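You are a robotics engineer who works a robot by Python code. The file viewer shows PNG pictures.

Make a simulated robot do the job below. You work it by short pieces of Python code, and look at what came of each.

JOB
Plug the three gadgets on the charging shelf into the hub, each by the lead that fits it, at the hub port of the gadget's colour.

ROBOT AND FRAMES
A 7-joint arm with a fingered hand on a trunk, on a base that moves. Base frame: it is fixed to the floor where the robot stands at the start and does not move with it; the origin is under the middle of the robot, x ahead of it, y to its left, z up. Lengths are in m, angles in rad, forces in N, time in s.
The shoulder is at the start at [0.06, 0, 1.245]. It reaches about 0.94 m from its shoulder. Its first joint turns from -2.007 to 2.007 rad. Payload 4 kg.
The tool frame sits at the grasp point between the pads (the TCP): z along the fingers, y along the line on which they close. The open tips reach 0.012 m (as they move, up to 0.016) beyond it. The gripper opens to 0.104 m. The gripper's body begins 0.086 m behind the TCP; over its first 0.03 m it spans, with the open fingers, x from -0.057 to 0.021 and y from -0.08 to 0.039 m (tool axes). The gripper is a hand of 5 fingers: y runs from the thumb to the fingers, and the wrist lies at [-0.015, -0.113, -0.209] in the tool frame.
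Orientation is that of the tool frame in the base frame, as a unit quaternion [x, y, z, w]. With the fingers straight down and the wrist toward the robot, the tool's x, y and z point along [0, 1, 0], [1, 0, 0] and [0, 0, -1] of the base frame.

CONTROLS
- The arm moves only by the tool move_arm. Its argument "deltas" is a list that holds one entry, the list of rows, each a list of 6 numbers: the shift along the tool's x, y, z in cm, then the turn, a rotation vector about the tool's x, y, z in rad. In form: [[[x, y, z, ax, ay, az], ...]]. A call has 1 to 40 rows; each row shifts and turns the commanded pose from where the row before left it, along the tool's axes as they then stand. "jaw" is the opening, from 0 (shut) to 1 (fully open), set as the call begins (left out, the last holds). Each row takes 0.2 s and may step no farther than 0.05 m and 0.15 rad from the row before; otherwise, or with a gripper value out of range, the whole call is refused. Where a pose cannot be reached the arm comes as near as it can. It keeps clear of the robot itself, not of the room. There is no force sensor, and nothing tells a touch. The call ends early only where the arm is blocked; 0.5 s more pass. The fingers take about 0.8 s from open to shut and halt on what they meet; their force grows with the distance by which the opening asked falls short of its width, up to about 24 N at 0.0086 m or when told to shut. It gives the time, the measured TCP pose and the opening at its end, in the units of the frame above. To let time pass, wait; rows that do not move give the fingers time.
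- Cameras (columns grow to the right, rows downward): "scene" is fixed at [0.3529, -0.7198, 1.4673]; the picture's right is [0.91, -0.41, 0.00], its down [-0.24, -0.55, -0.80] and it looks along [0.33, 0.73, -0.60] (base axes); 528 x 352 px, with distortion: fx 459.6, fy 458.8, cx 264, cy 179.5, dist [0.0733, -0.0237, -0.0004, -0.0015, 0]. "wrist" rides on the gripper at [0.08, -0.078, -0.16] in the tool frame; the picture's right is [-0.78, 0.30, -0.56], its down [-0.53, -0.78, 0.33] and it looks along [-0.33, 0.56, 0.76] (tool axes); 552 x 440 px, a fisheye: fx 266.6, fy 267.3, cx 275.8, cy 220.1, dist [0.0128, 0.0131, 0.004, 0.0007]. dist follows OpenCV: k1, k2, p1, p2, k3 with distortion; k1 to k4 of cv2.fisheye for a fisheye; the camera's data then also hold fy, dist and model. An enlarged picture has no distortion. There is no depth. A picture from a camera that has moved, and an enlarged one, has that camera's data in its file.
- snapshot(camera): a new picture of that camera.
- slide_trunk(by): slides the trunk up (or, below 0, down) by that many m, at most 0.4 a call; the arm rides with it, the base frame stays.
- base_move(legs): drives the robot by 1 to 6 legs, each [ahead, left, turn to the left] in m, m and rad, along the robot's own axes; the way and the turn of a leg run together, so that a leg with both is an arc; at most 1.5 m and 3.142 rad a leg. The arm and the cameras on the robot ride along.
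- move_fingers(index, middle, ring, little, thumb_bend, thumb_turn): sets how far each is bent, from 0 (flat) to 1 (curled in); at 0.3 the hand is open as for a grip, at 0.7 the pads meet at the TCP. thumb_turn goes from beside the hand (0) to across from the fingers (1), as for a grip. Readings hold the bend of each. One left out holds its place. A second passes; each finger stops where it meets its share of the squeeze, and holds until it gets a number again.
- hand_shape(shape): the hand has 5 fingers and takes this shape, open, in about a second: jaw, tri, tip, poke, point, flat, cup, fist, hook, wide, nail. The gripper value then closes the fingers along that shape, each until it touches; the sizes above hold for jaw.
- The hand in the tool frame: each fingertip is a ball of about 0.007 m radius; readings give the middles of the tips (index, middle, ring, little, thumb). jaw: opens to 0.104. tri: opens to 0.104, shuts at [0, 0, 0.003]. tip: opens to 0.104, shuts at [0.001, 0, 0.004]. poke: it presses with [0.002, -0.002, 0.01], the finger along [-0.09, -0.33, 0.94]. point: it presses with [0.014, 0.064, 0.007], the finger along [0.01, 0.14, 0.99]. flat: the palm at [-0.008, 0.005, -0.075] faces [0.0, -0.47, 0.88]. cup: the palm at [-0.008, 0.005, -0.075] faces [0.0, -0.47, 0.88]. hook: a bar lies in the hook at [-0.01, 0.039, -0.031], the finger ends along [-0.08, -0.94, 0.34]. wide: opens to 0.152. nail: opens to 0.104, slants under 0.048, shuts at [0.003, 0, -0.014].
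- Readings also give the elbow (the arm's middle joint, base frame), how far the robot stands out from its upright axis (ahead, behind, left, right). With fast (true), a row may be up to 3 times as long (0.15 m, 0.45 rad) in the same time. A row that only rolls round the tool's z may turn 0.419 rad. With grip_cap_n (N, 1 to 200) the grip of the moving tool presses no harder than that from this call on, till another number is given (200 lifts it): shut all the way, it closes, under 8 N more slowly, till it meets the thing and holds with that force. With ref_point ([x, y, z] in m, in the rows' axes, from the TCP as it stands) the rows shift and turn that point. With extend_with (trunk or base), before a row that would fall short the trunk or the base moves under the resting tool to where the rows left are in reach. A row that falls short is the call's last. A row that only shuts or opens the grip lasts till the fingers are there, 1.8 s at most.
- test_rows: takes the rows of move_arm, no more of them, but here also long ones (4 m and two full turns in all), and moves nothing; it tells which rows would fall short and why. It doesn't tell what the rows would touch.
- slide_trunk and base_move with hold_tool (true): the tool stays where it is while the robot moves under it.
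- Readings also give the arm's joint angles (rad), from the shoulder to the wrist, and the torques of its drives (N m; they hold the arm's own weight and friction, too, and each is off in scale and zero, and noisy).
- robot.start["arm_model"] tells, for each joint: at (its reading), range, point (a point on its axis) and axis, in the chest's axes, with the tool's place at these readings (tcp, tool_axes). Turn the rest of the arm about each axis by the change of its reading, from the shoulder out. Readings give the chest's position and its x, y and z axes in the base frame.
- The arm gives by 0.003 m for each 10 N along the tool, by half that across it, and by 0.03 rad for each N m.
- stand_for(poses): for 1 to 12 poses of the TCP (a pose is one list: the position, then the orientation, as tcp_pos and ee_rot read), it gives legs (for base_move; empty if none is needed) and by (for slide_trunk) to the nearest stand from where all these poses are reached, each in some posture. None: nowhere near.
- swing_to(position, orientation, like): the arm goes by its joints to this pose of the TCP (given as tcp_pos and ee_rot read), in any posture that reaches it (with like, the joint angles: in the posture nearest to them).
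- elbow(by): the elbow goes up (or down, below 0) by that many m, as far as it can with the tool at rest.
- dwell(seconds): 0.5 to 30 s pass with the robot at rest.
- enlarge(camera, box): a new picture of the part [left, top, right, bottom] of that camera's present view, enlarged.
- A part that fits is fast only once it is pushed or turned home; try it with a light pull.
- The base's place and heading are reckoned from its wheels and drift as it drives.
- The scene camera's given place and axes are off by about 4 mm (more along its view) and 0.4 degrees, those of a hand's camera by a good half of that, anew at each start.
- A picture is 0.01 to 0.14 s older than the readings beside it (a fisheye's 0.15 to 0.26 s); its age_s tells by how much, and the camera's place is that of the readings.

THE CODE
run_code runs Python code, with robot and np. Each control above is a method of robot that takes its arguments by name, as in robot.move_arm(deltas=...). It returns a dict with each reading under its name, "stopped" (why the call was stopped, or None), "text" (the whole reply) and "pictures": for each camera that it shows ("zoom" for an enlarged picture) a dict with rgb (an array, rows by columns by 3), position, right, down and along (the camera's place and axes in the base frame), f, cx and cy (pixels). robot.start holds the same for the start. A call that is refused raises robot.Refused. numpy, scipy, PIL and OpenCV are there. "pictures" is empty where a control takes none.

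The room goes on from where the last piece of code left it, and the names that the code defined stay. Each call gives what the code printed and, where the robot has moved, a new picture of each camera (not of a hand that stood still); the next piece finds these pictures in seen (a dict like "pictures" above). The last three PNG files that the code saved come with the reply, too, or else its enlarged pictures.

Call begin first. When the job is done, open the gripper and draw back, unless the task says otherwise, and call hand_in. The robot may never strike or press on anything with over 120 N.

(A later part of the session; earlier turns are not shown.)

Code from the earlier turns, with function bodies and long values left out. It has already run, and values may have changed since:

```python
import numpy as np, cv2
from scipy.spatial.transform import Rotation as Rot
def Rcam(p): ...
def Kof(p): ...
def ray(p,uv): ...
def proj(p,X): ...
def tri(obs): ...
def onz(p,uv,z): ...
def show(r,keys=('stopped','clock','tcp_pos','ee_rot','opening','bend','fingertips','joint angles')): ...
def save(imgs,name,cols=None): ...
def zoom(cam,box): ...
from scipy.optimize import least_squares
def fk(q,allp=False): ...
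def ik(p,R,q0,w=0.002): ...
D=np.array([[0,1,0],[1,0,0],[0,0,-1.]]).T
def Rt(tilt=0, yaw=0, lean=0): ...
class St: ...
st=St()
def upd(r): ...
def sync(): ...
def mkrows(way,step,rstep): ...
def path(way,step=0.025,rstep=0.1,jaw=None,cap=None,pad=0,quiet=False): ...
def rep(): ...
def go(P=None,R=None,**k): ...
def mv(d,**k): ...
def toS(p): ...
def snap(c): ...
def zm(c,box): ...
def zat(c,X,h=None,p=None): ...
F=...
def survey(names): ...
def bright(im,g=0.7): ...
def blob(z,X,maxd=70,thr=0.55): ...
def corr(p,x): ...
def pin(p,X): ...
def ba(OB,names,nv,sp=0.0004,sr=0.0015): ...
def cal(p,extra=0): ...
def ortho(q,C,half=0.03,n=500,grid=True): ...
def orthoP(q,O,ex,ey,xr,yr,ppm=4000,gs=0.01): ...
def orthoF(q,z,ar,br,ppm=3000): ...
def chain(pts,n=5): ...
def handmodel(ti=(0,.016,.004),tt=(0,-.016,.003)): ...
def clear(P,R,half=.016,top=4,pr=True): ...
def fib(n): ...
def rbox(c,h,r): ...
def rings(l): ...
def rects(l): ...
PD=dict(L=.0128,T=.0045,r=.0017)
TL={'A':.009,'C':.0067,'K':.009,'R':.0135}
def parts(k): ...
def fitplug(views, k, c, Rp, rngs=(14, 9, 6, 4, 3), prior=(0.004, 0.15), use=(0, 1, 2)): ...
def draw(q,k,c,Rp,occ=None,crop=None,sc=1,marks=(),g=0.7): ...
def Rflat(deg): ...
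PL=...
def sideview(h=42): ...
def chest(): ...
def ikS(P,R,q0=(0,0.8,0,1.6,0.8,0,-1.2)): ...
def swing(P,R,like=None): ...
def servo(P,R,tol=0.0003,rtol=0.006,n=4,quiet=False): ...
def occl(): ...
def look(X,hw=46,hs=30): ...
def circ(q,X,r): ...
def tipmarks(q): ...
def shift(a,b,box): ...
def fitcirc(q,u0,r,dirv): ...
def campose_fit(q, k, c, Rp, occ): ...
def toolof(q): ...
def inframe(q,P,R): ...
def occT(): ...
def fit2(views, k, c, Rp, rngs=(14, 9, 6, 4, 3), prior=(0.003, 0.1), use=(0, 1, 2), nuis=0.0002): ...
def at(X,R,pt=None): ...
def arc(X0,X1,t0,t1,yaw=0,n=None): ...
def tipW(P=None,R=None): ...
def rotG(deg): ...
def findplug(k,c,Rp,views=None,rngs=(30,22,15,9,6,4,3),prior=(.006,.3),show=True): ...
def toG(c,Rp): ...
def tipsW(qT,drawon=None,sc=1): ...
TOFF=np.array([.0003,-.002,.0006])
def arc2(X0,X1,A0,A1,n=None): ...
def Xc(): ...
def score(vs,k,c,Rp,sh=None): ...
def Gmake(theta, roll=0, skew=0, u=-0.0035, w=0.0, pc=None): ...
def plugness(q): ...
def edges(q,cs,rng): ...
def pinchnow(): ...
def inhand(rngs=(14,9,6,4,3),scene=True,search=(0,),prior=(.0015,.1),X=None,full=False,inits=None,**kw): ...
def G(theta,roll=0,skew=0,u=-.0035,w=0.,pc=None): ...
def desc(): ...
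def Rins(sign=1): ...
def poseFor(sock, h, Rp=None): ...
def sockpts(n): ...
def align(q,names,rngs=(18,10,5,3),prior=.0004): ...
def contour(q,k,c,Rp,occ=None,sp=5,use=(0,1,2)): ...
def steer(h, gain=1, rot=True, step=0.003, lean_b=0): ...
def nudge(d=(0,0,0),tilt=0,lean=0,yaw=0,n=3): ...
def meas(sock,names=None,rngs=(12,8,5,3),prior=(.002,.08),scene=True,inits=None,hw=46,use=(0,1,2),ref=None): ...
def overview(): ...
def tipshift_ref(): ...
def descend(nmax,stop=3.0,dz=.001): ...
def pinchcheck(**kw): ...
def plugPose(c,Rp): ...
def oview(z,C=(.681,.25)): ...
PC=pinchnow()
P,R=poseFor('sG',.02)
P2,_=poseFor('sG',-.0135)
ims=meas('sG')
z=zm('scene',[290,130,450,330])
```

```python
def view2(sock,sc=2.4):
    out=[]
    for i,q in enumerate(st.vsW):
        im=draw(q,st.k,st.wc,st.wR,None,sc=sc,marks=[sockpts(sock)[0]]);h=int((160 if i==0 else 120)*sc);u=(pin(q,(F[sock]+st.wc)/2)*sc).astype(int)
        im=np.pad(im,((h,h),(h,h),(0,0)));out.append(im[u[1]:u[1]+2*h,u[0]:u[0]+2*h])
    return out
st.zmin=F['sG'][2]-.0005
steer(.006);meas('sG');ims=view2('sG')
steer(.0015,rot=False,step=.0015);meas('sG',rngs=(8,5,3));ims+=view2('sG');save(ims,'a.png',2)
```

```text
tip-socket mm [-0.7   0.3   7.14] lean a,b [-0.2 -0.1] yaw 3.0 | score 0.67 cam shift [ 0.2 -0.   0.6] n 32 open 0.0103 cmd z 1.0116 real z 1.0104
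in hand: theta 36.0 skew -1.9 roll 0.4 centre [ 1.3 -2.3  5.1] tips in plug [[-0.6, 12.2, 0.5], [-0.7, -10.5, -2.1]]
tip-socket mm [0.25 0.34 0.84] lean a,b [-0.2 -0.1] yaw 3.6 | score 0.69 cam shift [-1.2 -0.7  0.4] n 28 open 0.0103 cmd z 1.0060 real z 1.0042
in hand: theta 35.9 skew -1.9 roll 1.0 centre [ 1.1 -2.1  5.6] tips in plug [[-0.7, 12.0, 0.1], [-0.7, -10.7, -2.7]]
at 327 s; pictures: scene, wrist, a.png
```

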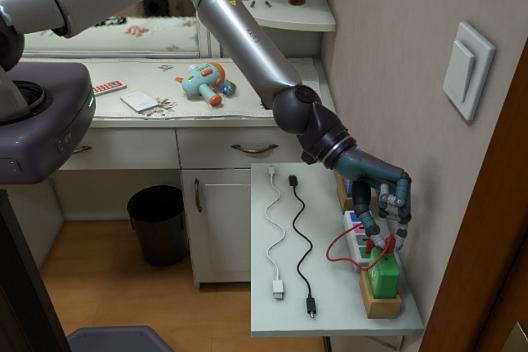

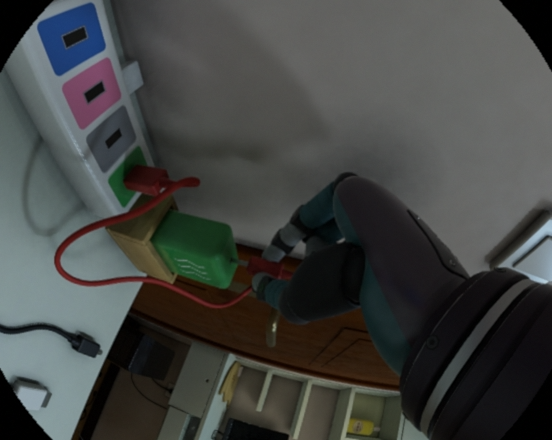

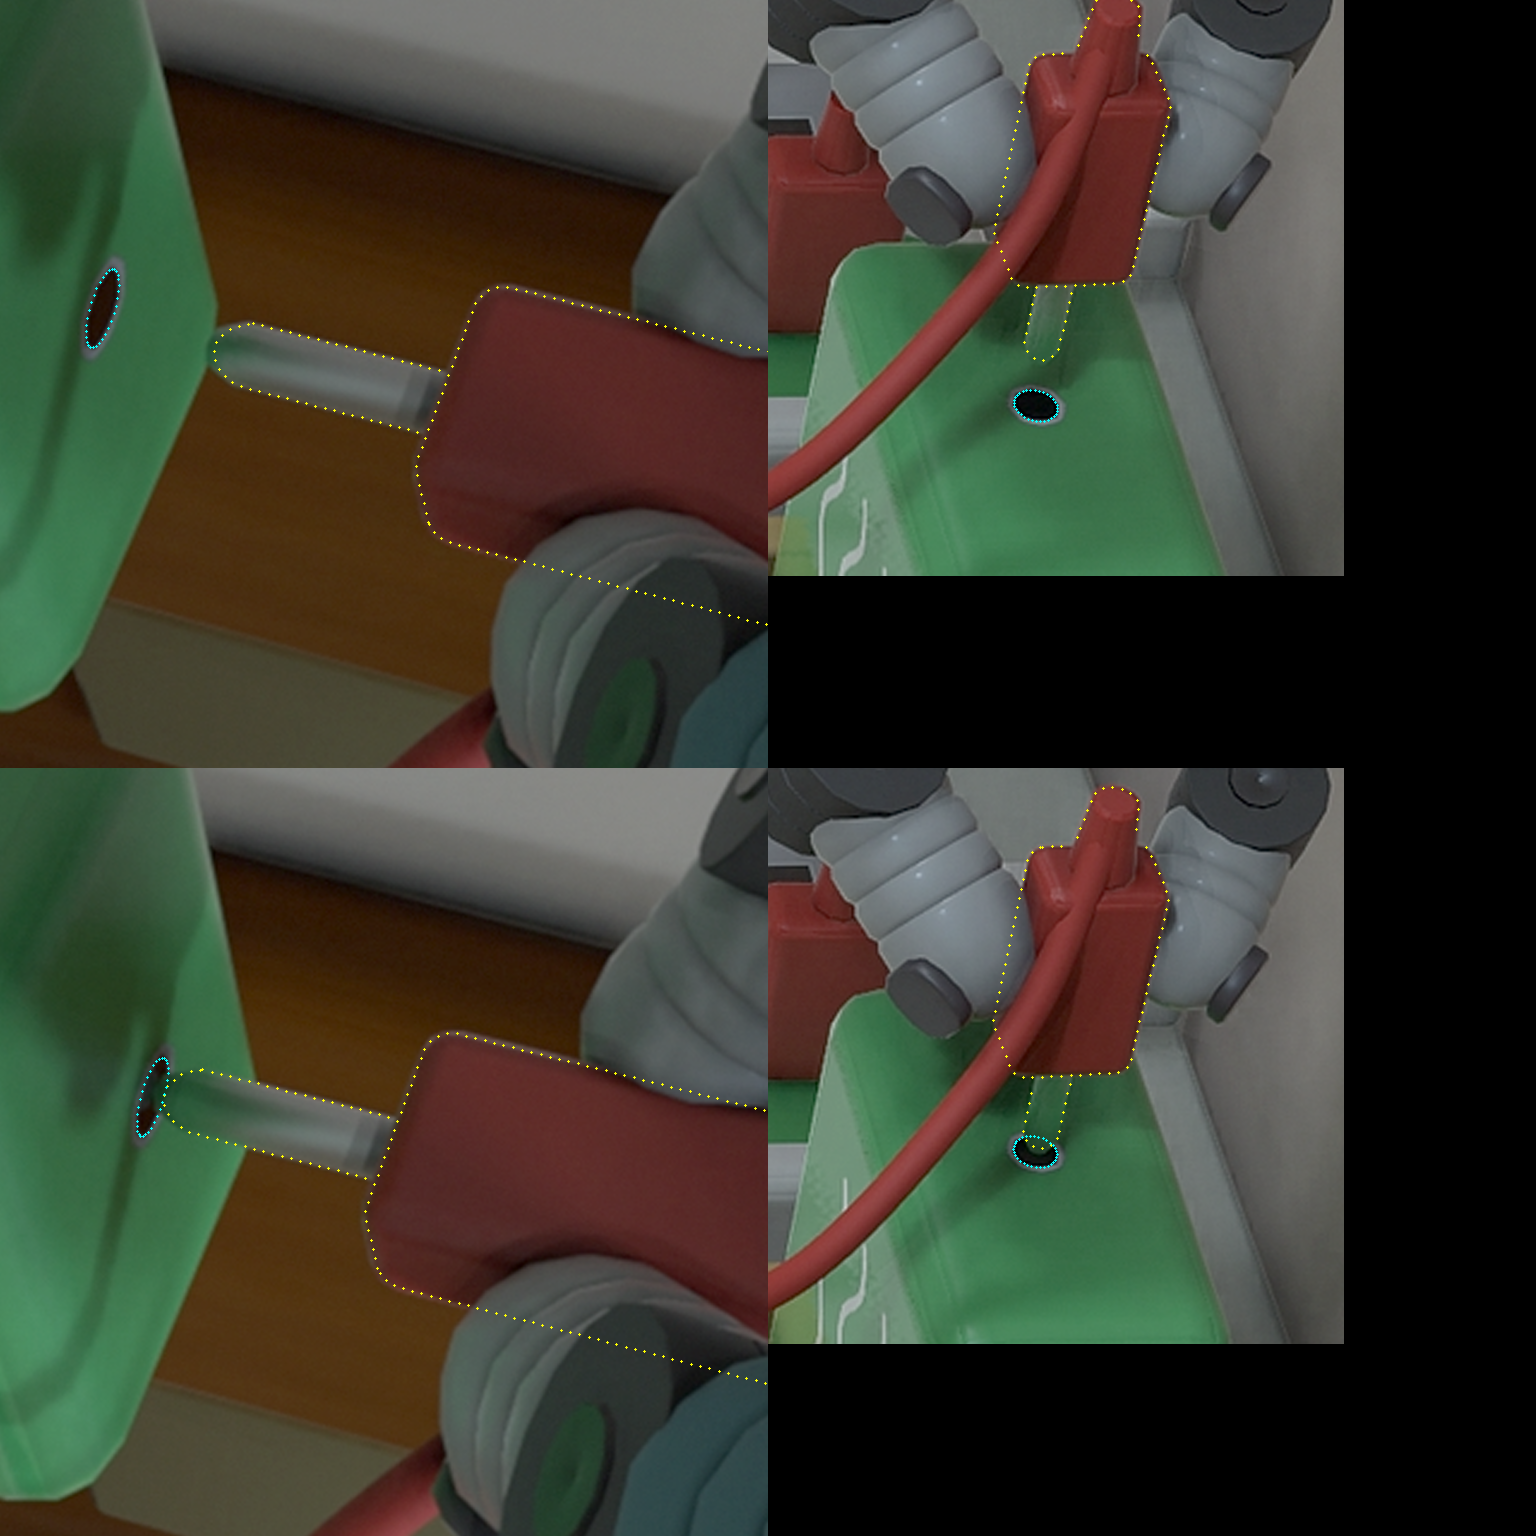

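```python
TL['R']=.0139
nudge((-.1,-.2,-3),n=4);meas('sG',rngs=(10,6,4,3));ims=view2('sG');print(st.r['joint torques'])
if st.tip[2]<-.0012:
    nudge((0,0,-3),n=4);meas('sG',rngs=(10,6,4,3));ims+=view2('sG');print(st.r['joint torques'])
save(ims,'a.png',2)
```

```text
tip-socket mm [ 0.06  0.02 -2.21] lean a,b [-0.2 -1.2] yaw 5.2 | score 0.71 cam shift [-0.2 -0.4  0.8] n 22 open 0.0103 cmd z 1.0030 real z 1.0013
in hand: theta 36.9 skew -1.8 roll 2.7 centre [ 1.1 -2.3  5.1] tips in plug [[-0.5, 12.1, 0.8], [-0.5, -10.4, -2.6]]
[0.47, -18.63, -6.01, -0.42, 0.34, -0.06, 0.05]
tip-socket mm [ 0.07  0.01 -3.38] lean a,b [-0.4 -1.6] yaw 4.8 | score 0.69 cam shift [-0.7 -0.5  0.6] n 23 open 0.0102 cmd z 1.0000 real z 0.9999
in hand: theta 37.3 skew -2.2 roll 2.3 centre [ 0.5 -1.8  5.7] tips in plug [[-0.4, 11.7, -0.1], [-1.2, -11.3, -2.8]]
[0.43, -18.29, -5.43, -0.11, 0.35, -0.04, 0.13]
at 330 s; pictures: scene, wrist, a.png
```

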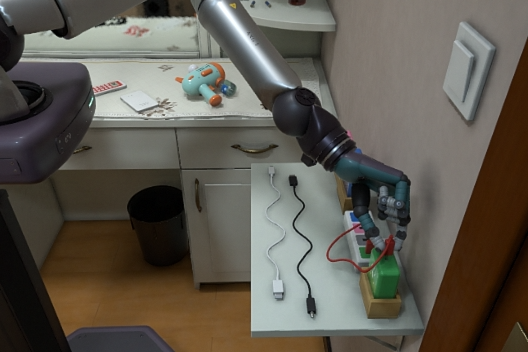

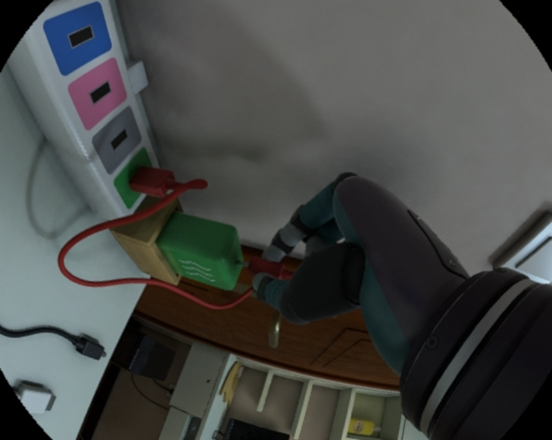

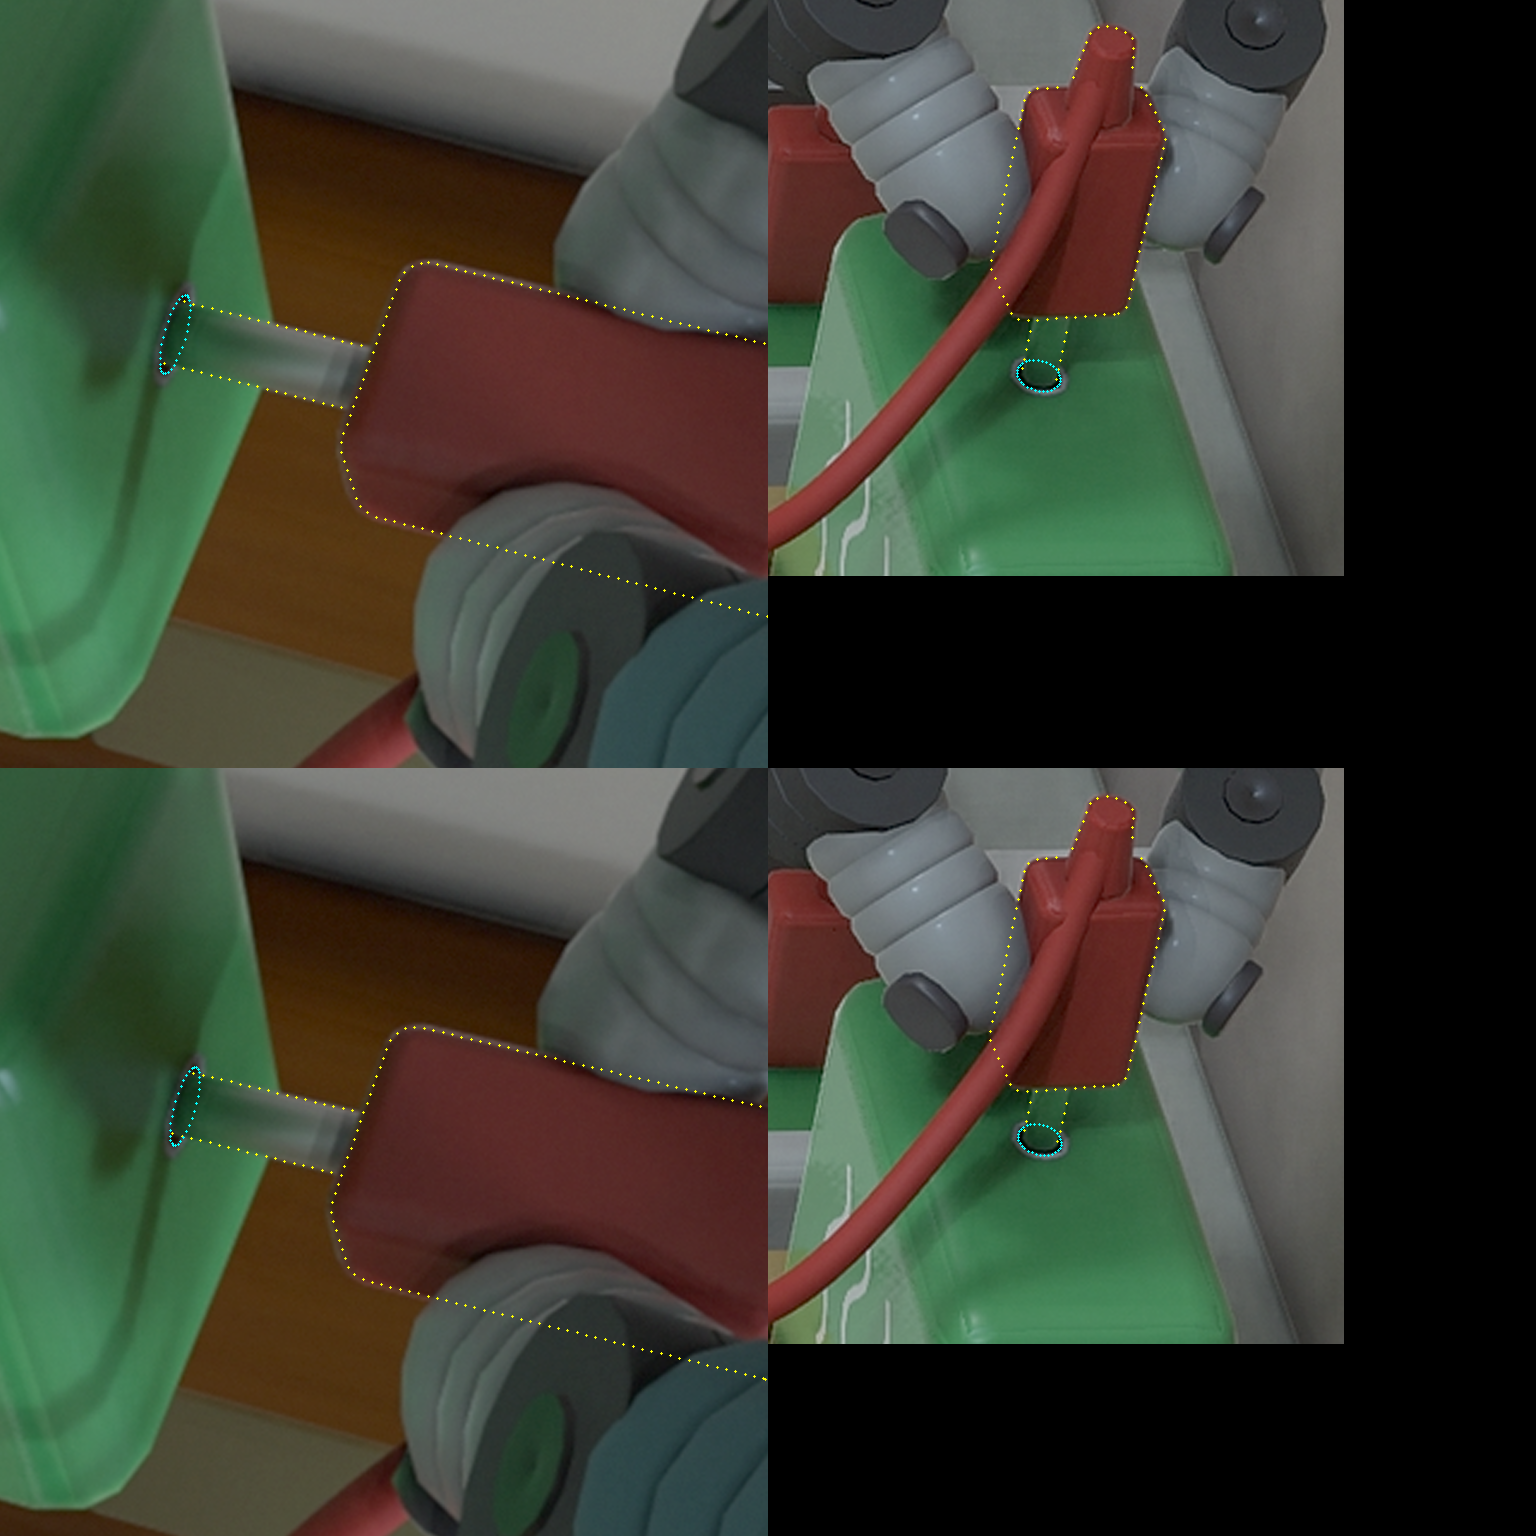

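```python
def pushstep(sock,dz,gain=.7,**kw):
    lev=1000*(st.wc[2]-F[sock][2]+.003);u=st.wR[:,0]
    nudge((gain*lev*u[0],gain*lev*u[1],-dz),n=4);meas(sock,rngs=(12,8,5,3),**kw);print('   tq',st.r['joint torques'])
go(jaw=0,cap=10,pad=1,quiet=True)
ims=[]
for i in range(3):
    pushstep('sG',2.5);ims+=view2('sG',1.8)
    if st.score<.45 or abs(st.wR[:2,0]).max()>.12: break
save(ims,'a.png',2)
```

```text
tip-socket mm [ 0.02  0.14 -4.89] lean a,b [-0.5 -0.4] yaw 6.2 | score 0.69 cam shift [-0.5 -0.5  0.8] n 20 open 0.0083 cmd z 0.9975 real z 0.9972
in hand: theta 36.0 skew -2.3 roll 3.7 centre [ 0.2 -2.5  4.1] tips in plug [[0.8, 12.3, 1.4], [-0.4, -11.4, -0.8]]
   tq [0.61, -17.28, -4.64, 0.3, 0.27, 0.09, 0.14]
tip-socket mm [ 0.05  0.06 -7.64] lean a,b [-0.9  1.3] yaw 6.7 | score 0.67 cam shift [0.5 0.  0.8] n 17 open 0.0083 cmd z 0.9950 real z 0.9948
in hand: theta 34.4 skew -2.6 roll 4.1 centre [ 0.1 -2.2  4.8] tips in plug [[0.4, 12.1, 0.9], [-0.7, -11.7, -1.6]]
   tq [0.98, -17.2, -4.63, -0.01, 0.25, 0.06, 0.14]
tip-socket mm [ 0.1   0.09 -8.33] lean a,b [0.  0.9] yaw 6.4 | score 0.69 cam shift [-0.5 -0.4  0.5] n 17 open 0.0083 cmd z 0.9925 real z 0.9938
in hand: theta 34.9 skew -1.8 roll 3.8 centre [-0.5 -1.8  5. ] tips in plug [[0.9, 11.7, 0.3], [-0.5, -12.0, -2.0]]
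   tq [0.92, -16.51, -3.97, 0.42, 0.24, 0.21, 0.18]
at 335 s; pictures: scene, wrist, a.png
```

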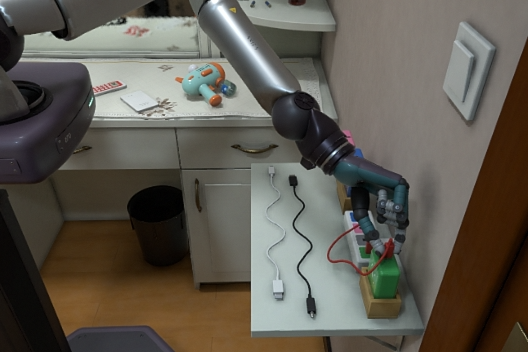

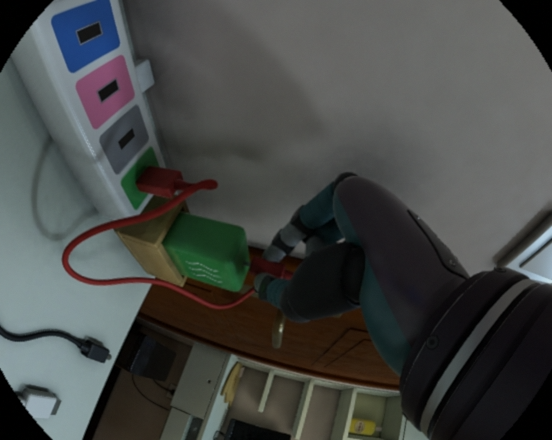

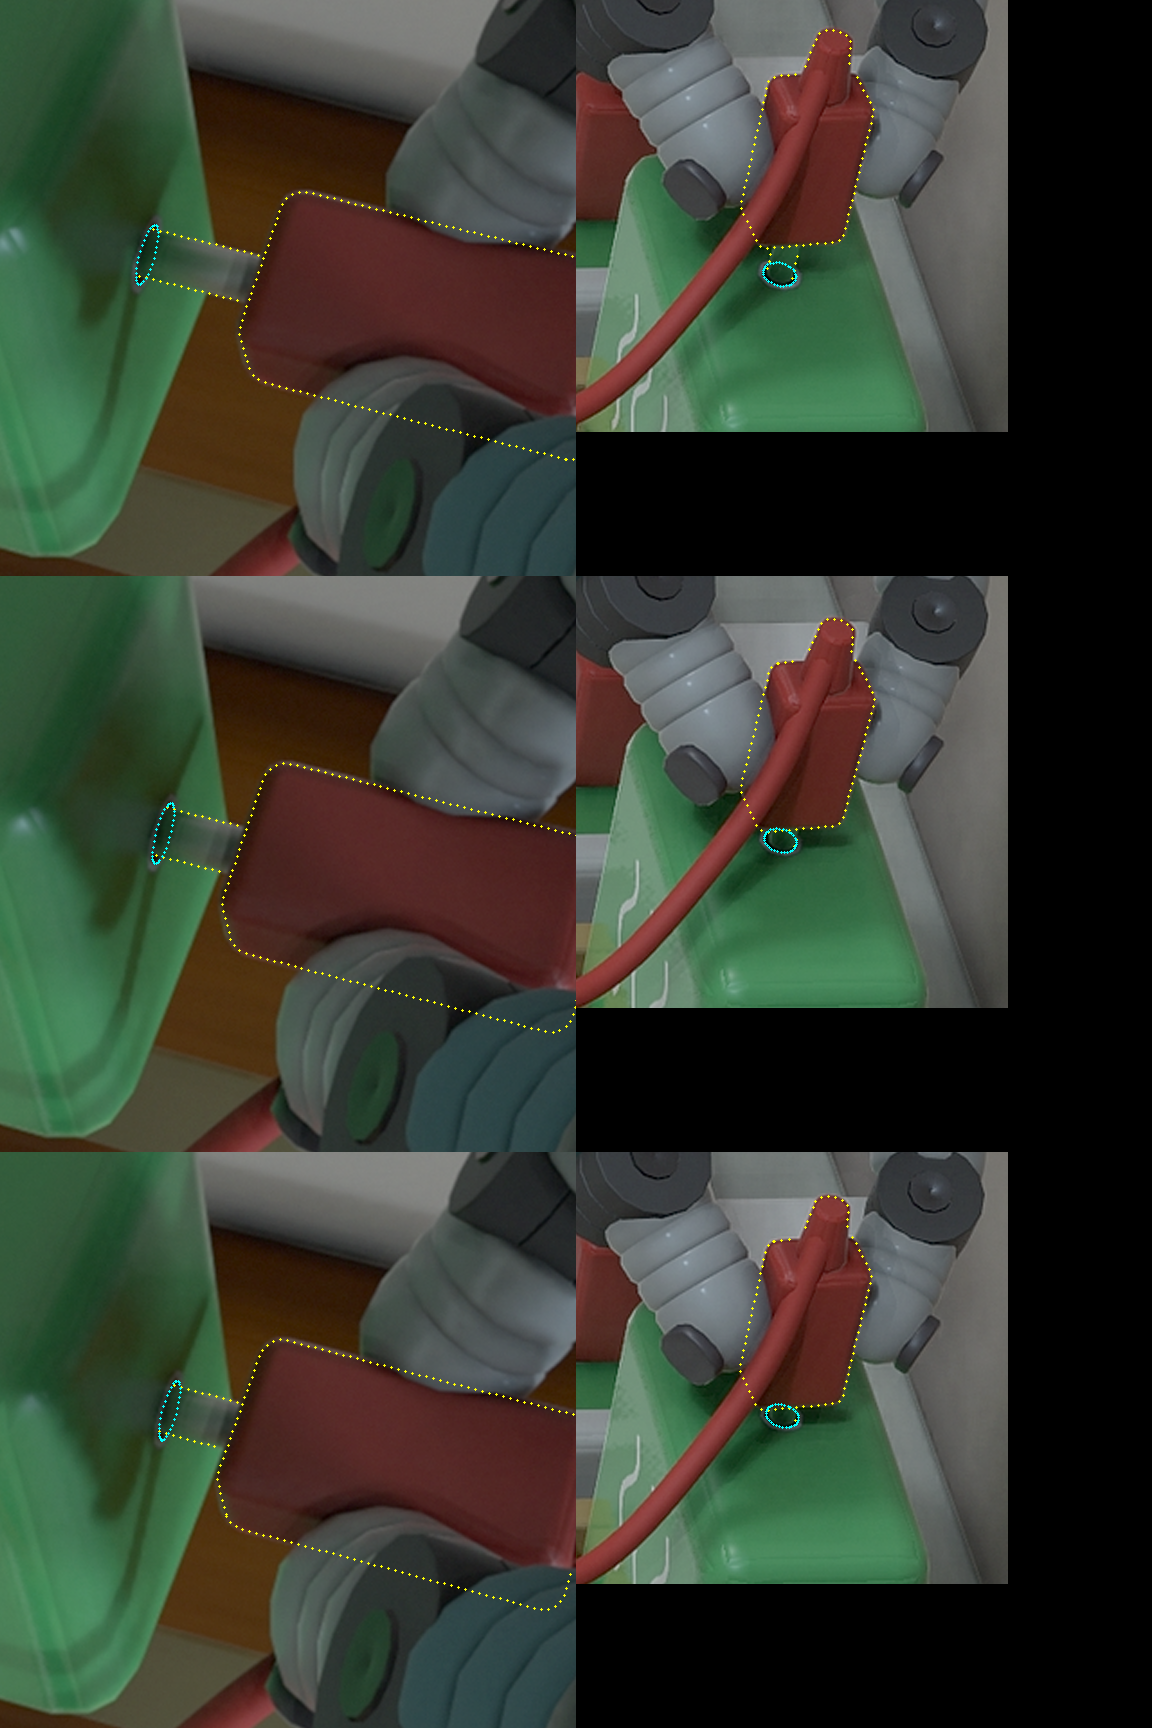

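```python
ims=[]
for i in range(3):
    pushstep('sG',2.3);ims+=view2('sG',1.8)
    if st.score<.45 or abs(st.wR[:2,0]).max()>.12 or st.tip[2]<-.0135: break
save(ims,'a.png',2)
```

```text
tip-socket mm [-0.01  0.12 -9.22] lean a,b [-1.2 -0.4] yaw 5.9 | score 0.69 cam shift [-0.  -0.4  1.4] n 17 open 0.0083 cmd z 0.9902 real z 0.9920
in hand: theta 36.1 skew -3.1 roll 3.3 centre [-0.8 -1.9  4. ] tips in plug [[1.5, 11.9, 0.7], [-0.8, -11.2, -0.6]]
   tq [0.59, -15.88, -3.24, 0.85, 0.21, 0.2, 0.25]
tip-socket mm [ 0.11  0.12 -9.88] lean a,b [-1.3  0.6] yaw 7.2 | score 0.72 cam shift [-0.9 -0.6  0.7] n 14 open 0.0083 cmd z 0.9879 real z 0.9906
in hand: theta 35.0 skew -3.2 roll 4.5 centre [-2.  -1.4  4.4] tips in plug [[2.3, 11.5, -0.1], [0.1, -10.7, -1.8]]
   tq [0.99, -15.26, -2.23, 0.77, 0.18, 0.27, 0.26]
tip-socket mm [  0.68   0.11 -13.55] lean a,b [-0.2 -0.1] yaw 10.2 | score 0.67 cam shift [ 0.1 -0.1  0.8] n 0 open 0.0083 cmd z 0.9856 real z 0.9861
in hand: theta 35.7 skew -2.0 roll 7.4 centre [-2.  -1.9  2.9] tips in plug [[3.3, 11.8, 1.8], [-0.4, -10.1, -0.9]]
   tq [1.23, -15.8, -3.14, 0.97, 0.15, 0.32, 0.22]
at 340 s; pictures: scene, wrist, a.png
```

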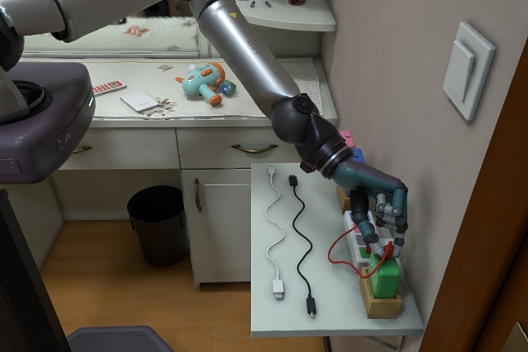

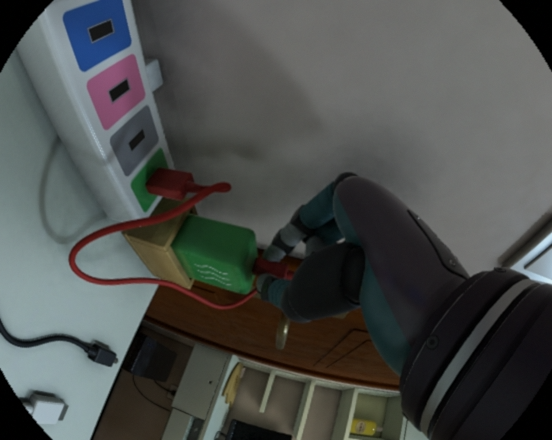

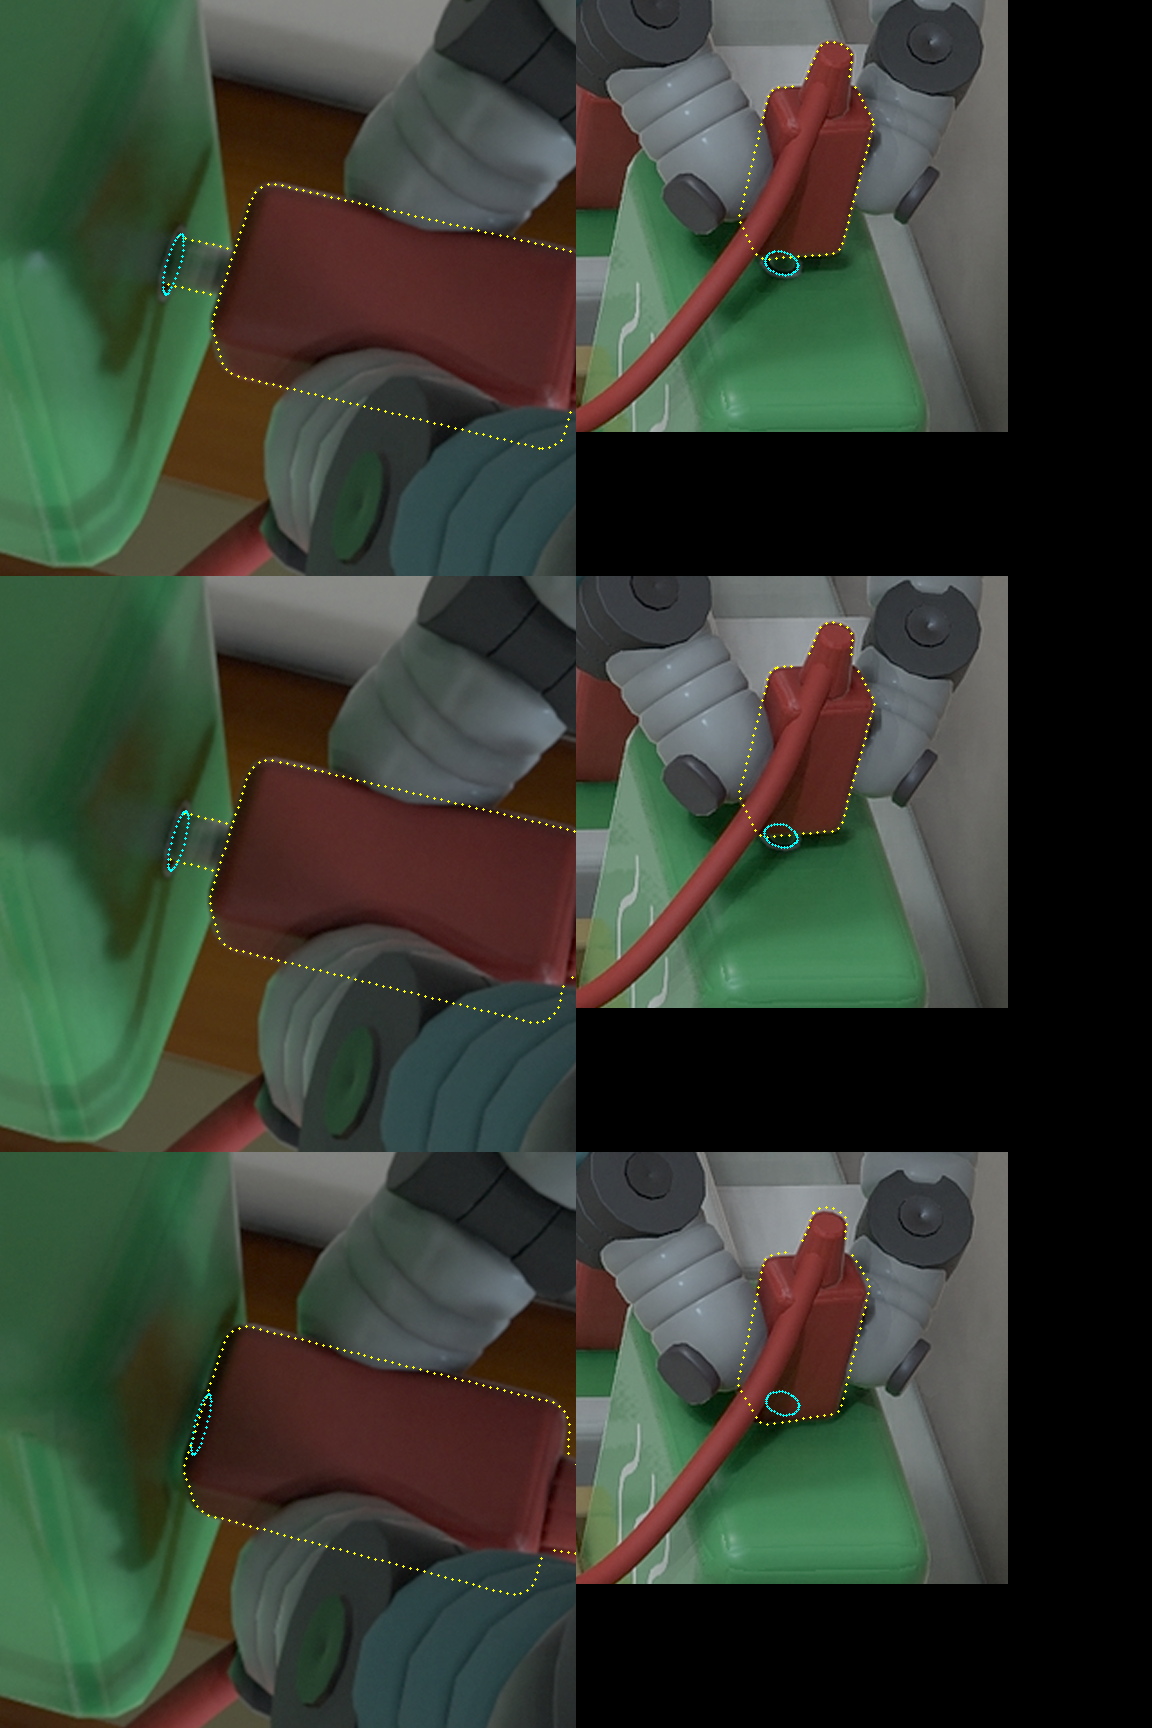

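```python
def seated(sock,k,yaw0=0,q=None,occ=True,d0=None,show=True):
    # plug held on the socket's axis; depth, yaw and a small lean from the scene picture
    q=q or cal(zat('scene',F[sock]+[0,0,.012],30));o=occl() if occ else None;zm_=st.zmin;st.zmin=None;Lt=PD['L']+TL[k]
    def pose(x):
        R=Rot.from_rotvec([x[2],x[3],0]).as_matrix()@Rflat(np.degrees(x[1]))@Rins();return F[sock]+R[:,0]*(x[0]-Lt),R
    x=np.array([TL[k] if d0 is None else d0,np.radians(yaw0),0,0]);x0=x.copy()
    for rng in(8,5,3,2.5):
        cs=contour(q,k,*pose(x),o,use=(0,2));e,wt=edges(q,cs,rng);p3=np.array([s[0] for s in cs]);nn=np.array([s[2] for s in cs])
        def f(x):
            c,R=pose(x);r=((pin(q,c+p3@R.T)-e)*nn).sum(1)*wt;return np.r_[np.sign(r)*np.sqrt(np.log1p(r*r)),(x-x0)/[.005,.2,.008,.008]]
        x=least_squares(f,x,x_scale=[1e-3,.03,.01,.01]).x
    print(f'{sock}: depth {1000*x[0]:.2f} of {1000*TL[k]:.1f} mm, yaw {np.degrees(x[1]):.1f}, lean {np.degrees(x[2:]).round(1)}');im=draw(q,k,*pose(x),o,sc=2.4,crop=110);st.zmin=zm_;return im
ims=[seated('sG','R',10)]
nudge((0,0,-1.8),n=4);upd(robot.dwell(seconds=.5));ims.append(seated('sG','R',10));print(st.r['joint torques'])
z=zat('wrist',F['sG']+[0,0,.005],30);ims.append(bright(z['rgb']))
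save(ims,'a.png')
```

```text
sG: depth 13.64 of 13.9 mm, yaw 8.5, lean [0.6 0.9]
sG: depth 13.96 of 13.9 mm, yaw 7.6, lean [0.3 0.7]
[0.96, -15.25, -2.36, 0.75, 0.21, 0.21, 0.25]
at 342 s; pictures: scene, wrist, a.png
```

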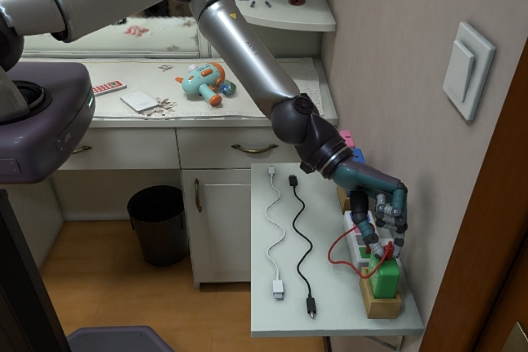

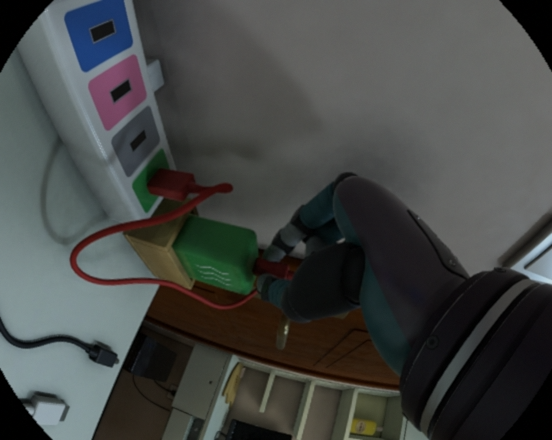

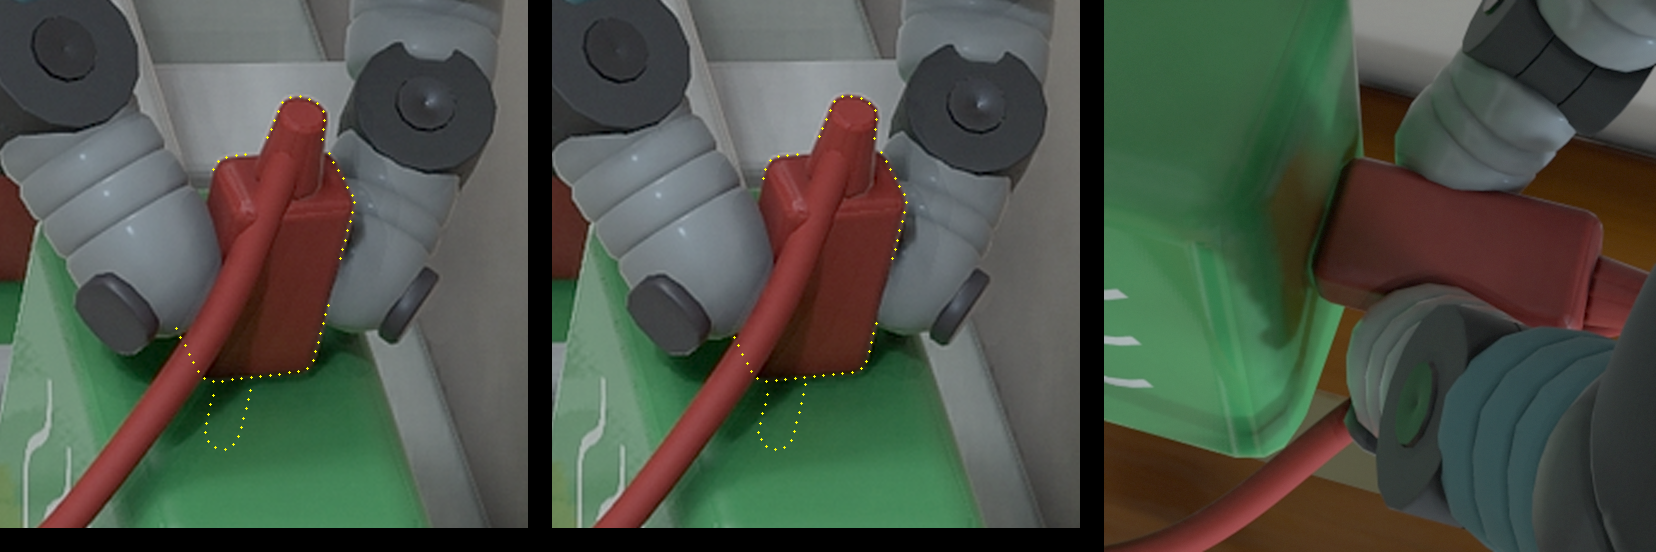

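```python
nudge((0,0,7),n=7);upd(robot.dwell(seconds=.5));seated('sG','R',8);print(st.r['joint torques'])
go(jaw=.25,pad=3,quiet=True);st.zmin=None
mv([0,.012,.012],step=.004,quiet=True);mv([0,.03,.04],step=.01,quiet=True)
go([0.66,0.06,1.10],Rt(-20));robot.dwell(seconds=1)
ims=[seated('sG','R',8,occ=False),seated('hG','A',0,occ=False)];save(ims,'a.png')
overview()
```

```text
sG: depth 13.91 of 13.9 mm, yaw 3.7, lean [-0.4 -2.5]
[0.33, -18.74, -6.29, 0.22, 0.35, 0.02, 0.08]
P [0.6577 0.0596 1.0981] err mm [-2.3 -0.4 -1.9] rot deg [ 0.22 -0.1  -0.45] open 0.0268 q [-0.759, 0.435, -0.841, 2.175, -0.243, 0.012, 0.204]
sG: depth 14.14 of 13.9 mm, yaw 6.0, lean [0.2 0.1]
hG: depth 9.25 of 9.0 mm, yaw -2.3, lean [0.1 0.3]
at 352 s; pictures: scene, wrist, a.png, o1.png, o2.png
```

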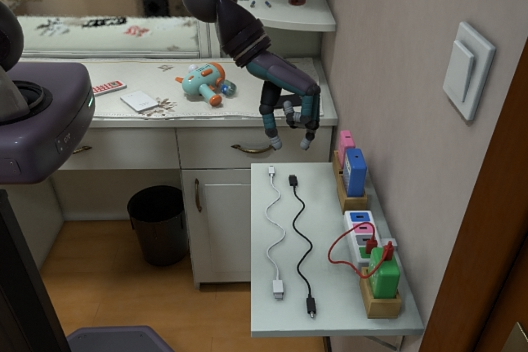

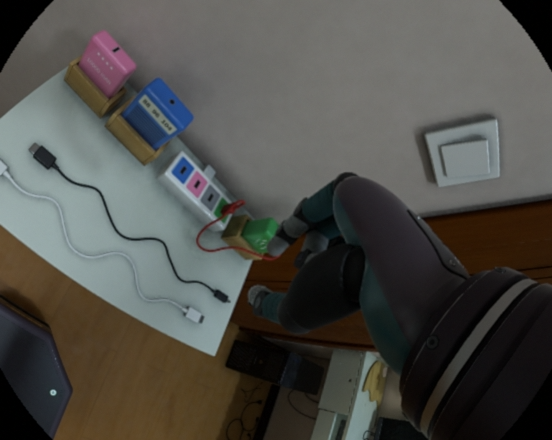

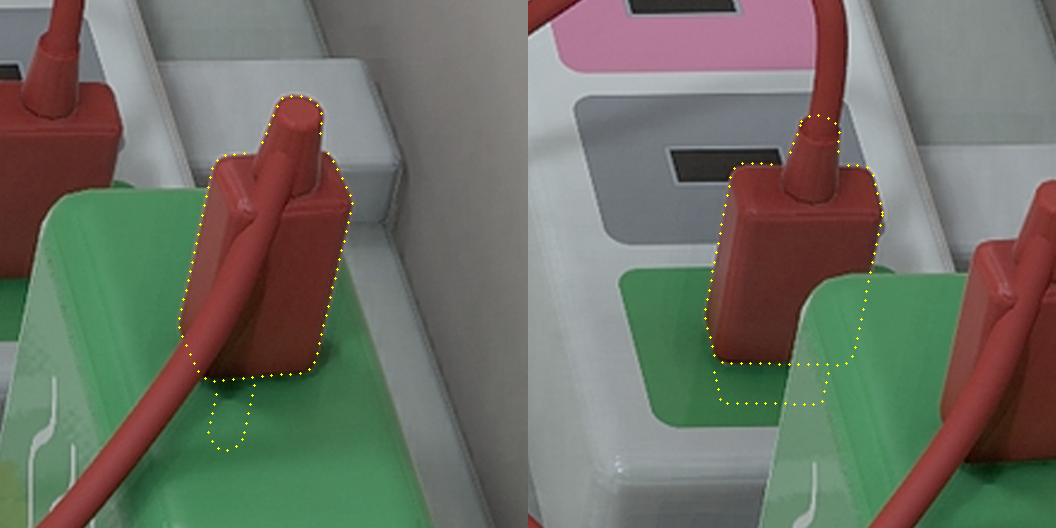

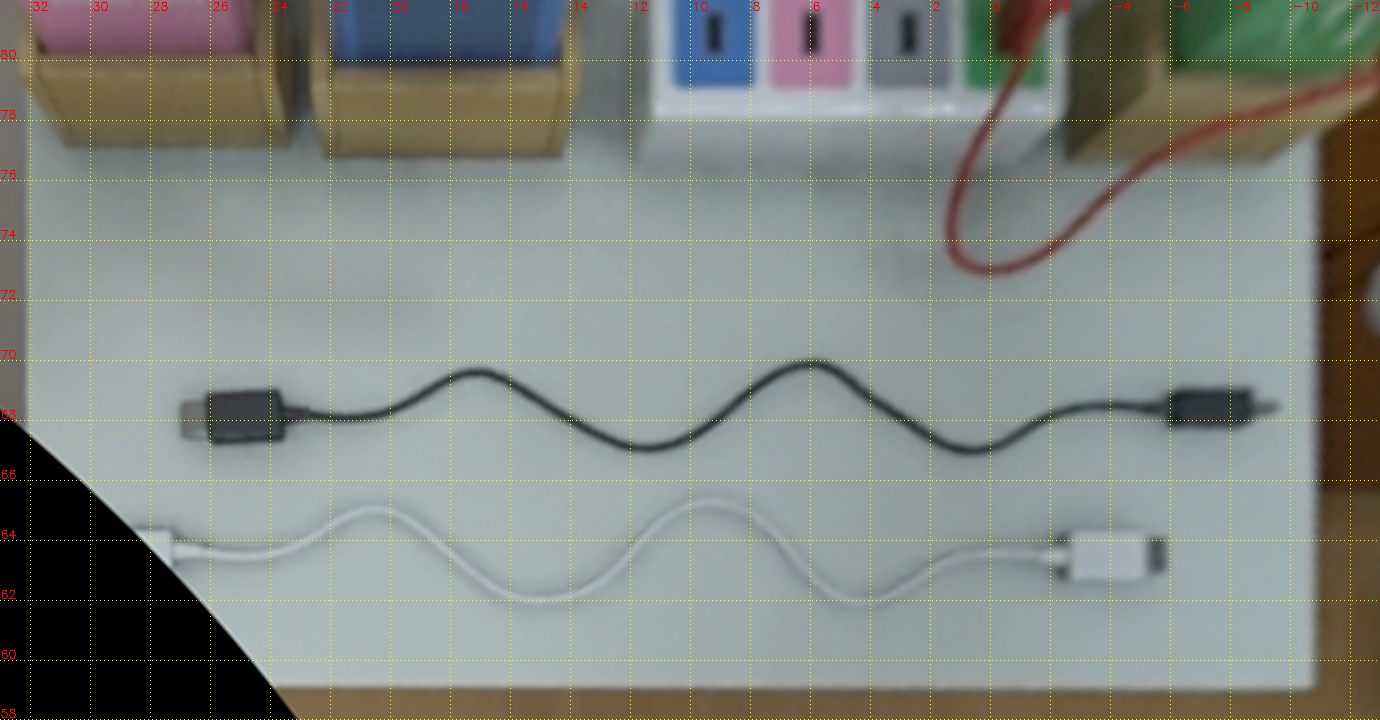

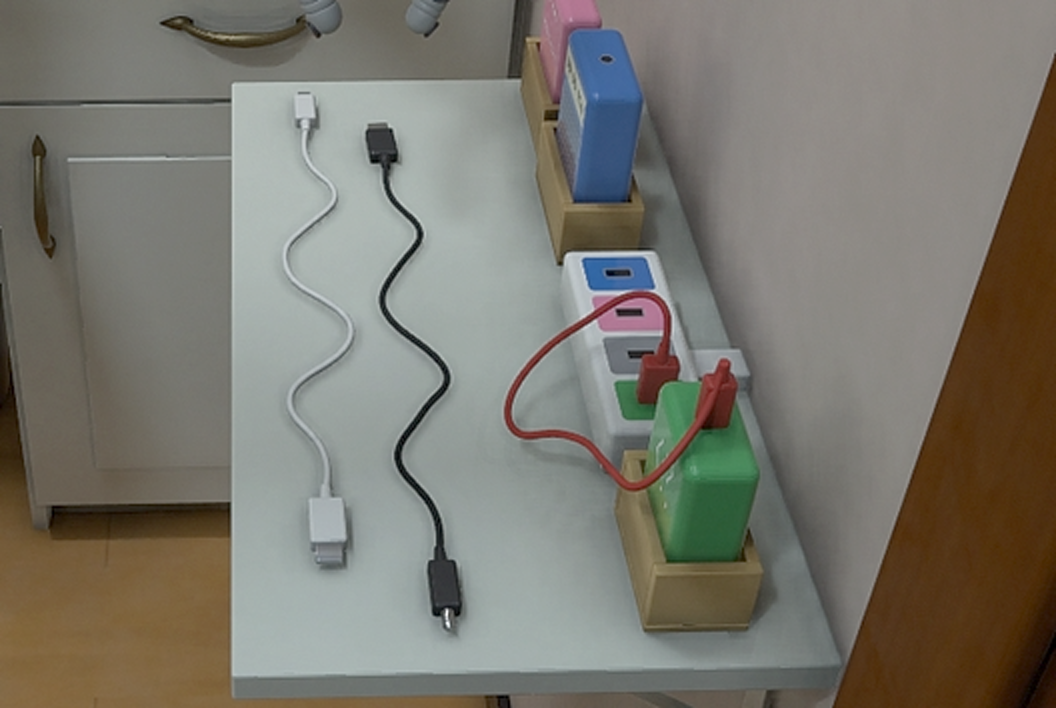

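```python
def flatfit(q,k,c,yaw,occ=None,rngs=(26,16,9,5,3),use=(0,1,2)):
    x=np.array([c[0],c[1],np.radians(yaw)]);x0=x.copy();pose=lambda x:(np.array([x[0],x[1],c[2]]),Rflat(np.degrees(x[2])))
    for rng in rngs:
        cs=contour(q,k,*pose(x),occ,use=use);e,wt=edges(q,cs,rng);p3=np.array([s[0] for s in cs]);nn=np.array([s[2] for s in cs]);fs=max(1,rng/4)
        def f(x):
            cc,R=pose(x);r=((pin(q,cc+p3@R.T)-e)*nn).sum(1)*wt;return np.r_[np.sign(r)*fs*np.sqrt(np.log1p((r/fs)**2)),(x-x0)/[.004,.004,.1]]
        x=least_squares(f,x,x_scale=[1e-3,1e-3,.03]).x
    cc,R=pose(x);return cc,np.degrees(x[2]),score([(q,occ,0)],k,cc,R)
def overflat(k,c,yaw,starts=((0,0),),**kw):
    # where the pinch stands over a plug that lies flat at height c[2]
    upd(robot.dwell(seconds=.5));q=cal(zat('wrist',np.array(c)*.6+.4*(st.P+st.R@PC)));P,R=toolof(q);o=occT();o=np.c_[P+o[:,:3]@R.T,o[:,3]]
    cc,y,s=max([flatfit(q,k,np.array(c)+[d[0],d[1],0],yaw,o,**kw) for d in starts],key=lambda t:t[2]);im=draw(q,k,cc,Rflat(y),None,sc=1.55)
    T=P+tipsW(inframe(q,P,R),im,1.55)@R.T;tp=(T-cc)@Rflat(y);print('plug',cc,round(y,1),'score',round(s,2),'tips in plug',(1000*tp).round(1).tolist(),'cmd z',round(st.cP[2],4),'read z',round(P[2],4))
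    return cc,y,tp.mean(0),im
st.col='black';st.k='A';PC=np.array([.0003,-.0025,.0043])
Rg=Rt(38,0);Xg=np.array([.681,.2445,.889]);Pg=at(Xg,Rg)
go(Pg+[0,0,.13],Rg,jaw=.26,quiet=True);go(Pg+[0,0,.04],Rg,step=.015,quiet=True);go(Pg+[0,0,.012],Rg,step=.006)
cc,y,m,im=overflat('A',[.681,.2475,.8843],92)
st.col='white';q=cal(zat('wrist',PL['wC'][0]));cw,yw,s=flatfit(q,'C',PL['wC'][0],90);print(cw,yw,s);st.col='black'
save([im,draw(q,'C',cw,Rflat(yw),None,sc=1.55)],'a.png')
```

```text
P [0.6823 0.2414 0.9051] err mm [-1.2 -0.2  0.9] rot deg [ 0.3   0.19 -0.26] open 0.0268 q [0.543, 1.223, 0.56, 1.955, -0.586, -0.49, 0.37]
plug [0.682  0.2471 0.8843] 92.9 score 0.88 tips in plug [[-3.5, -19.9, 16.7], [-2.5, 21.1, 18.4]] cmd z 0.9042 read z 0.9058
[0.6377 0.284  0.8842] 89.32578121944309 0.7444686603247231
at 359 s; pictures: scene, wrist, a.png
```

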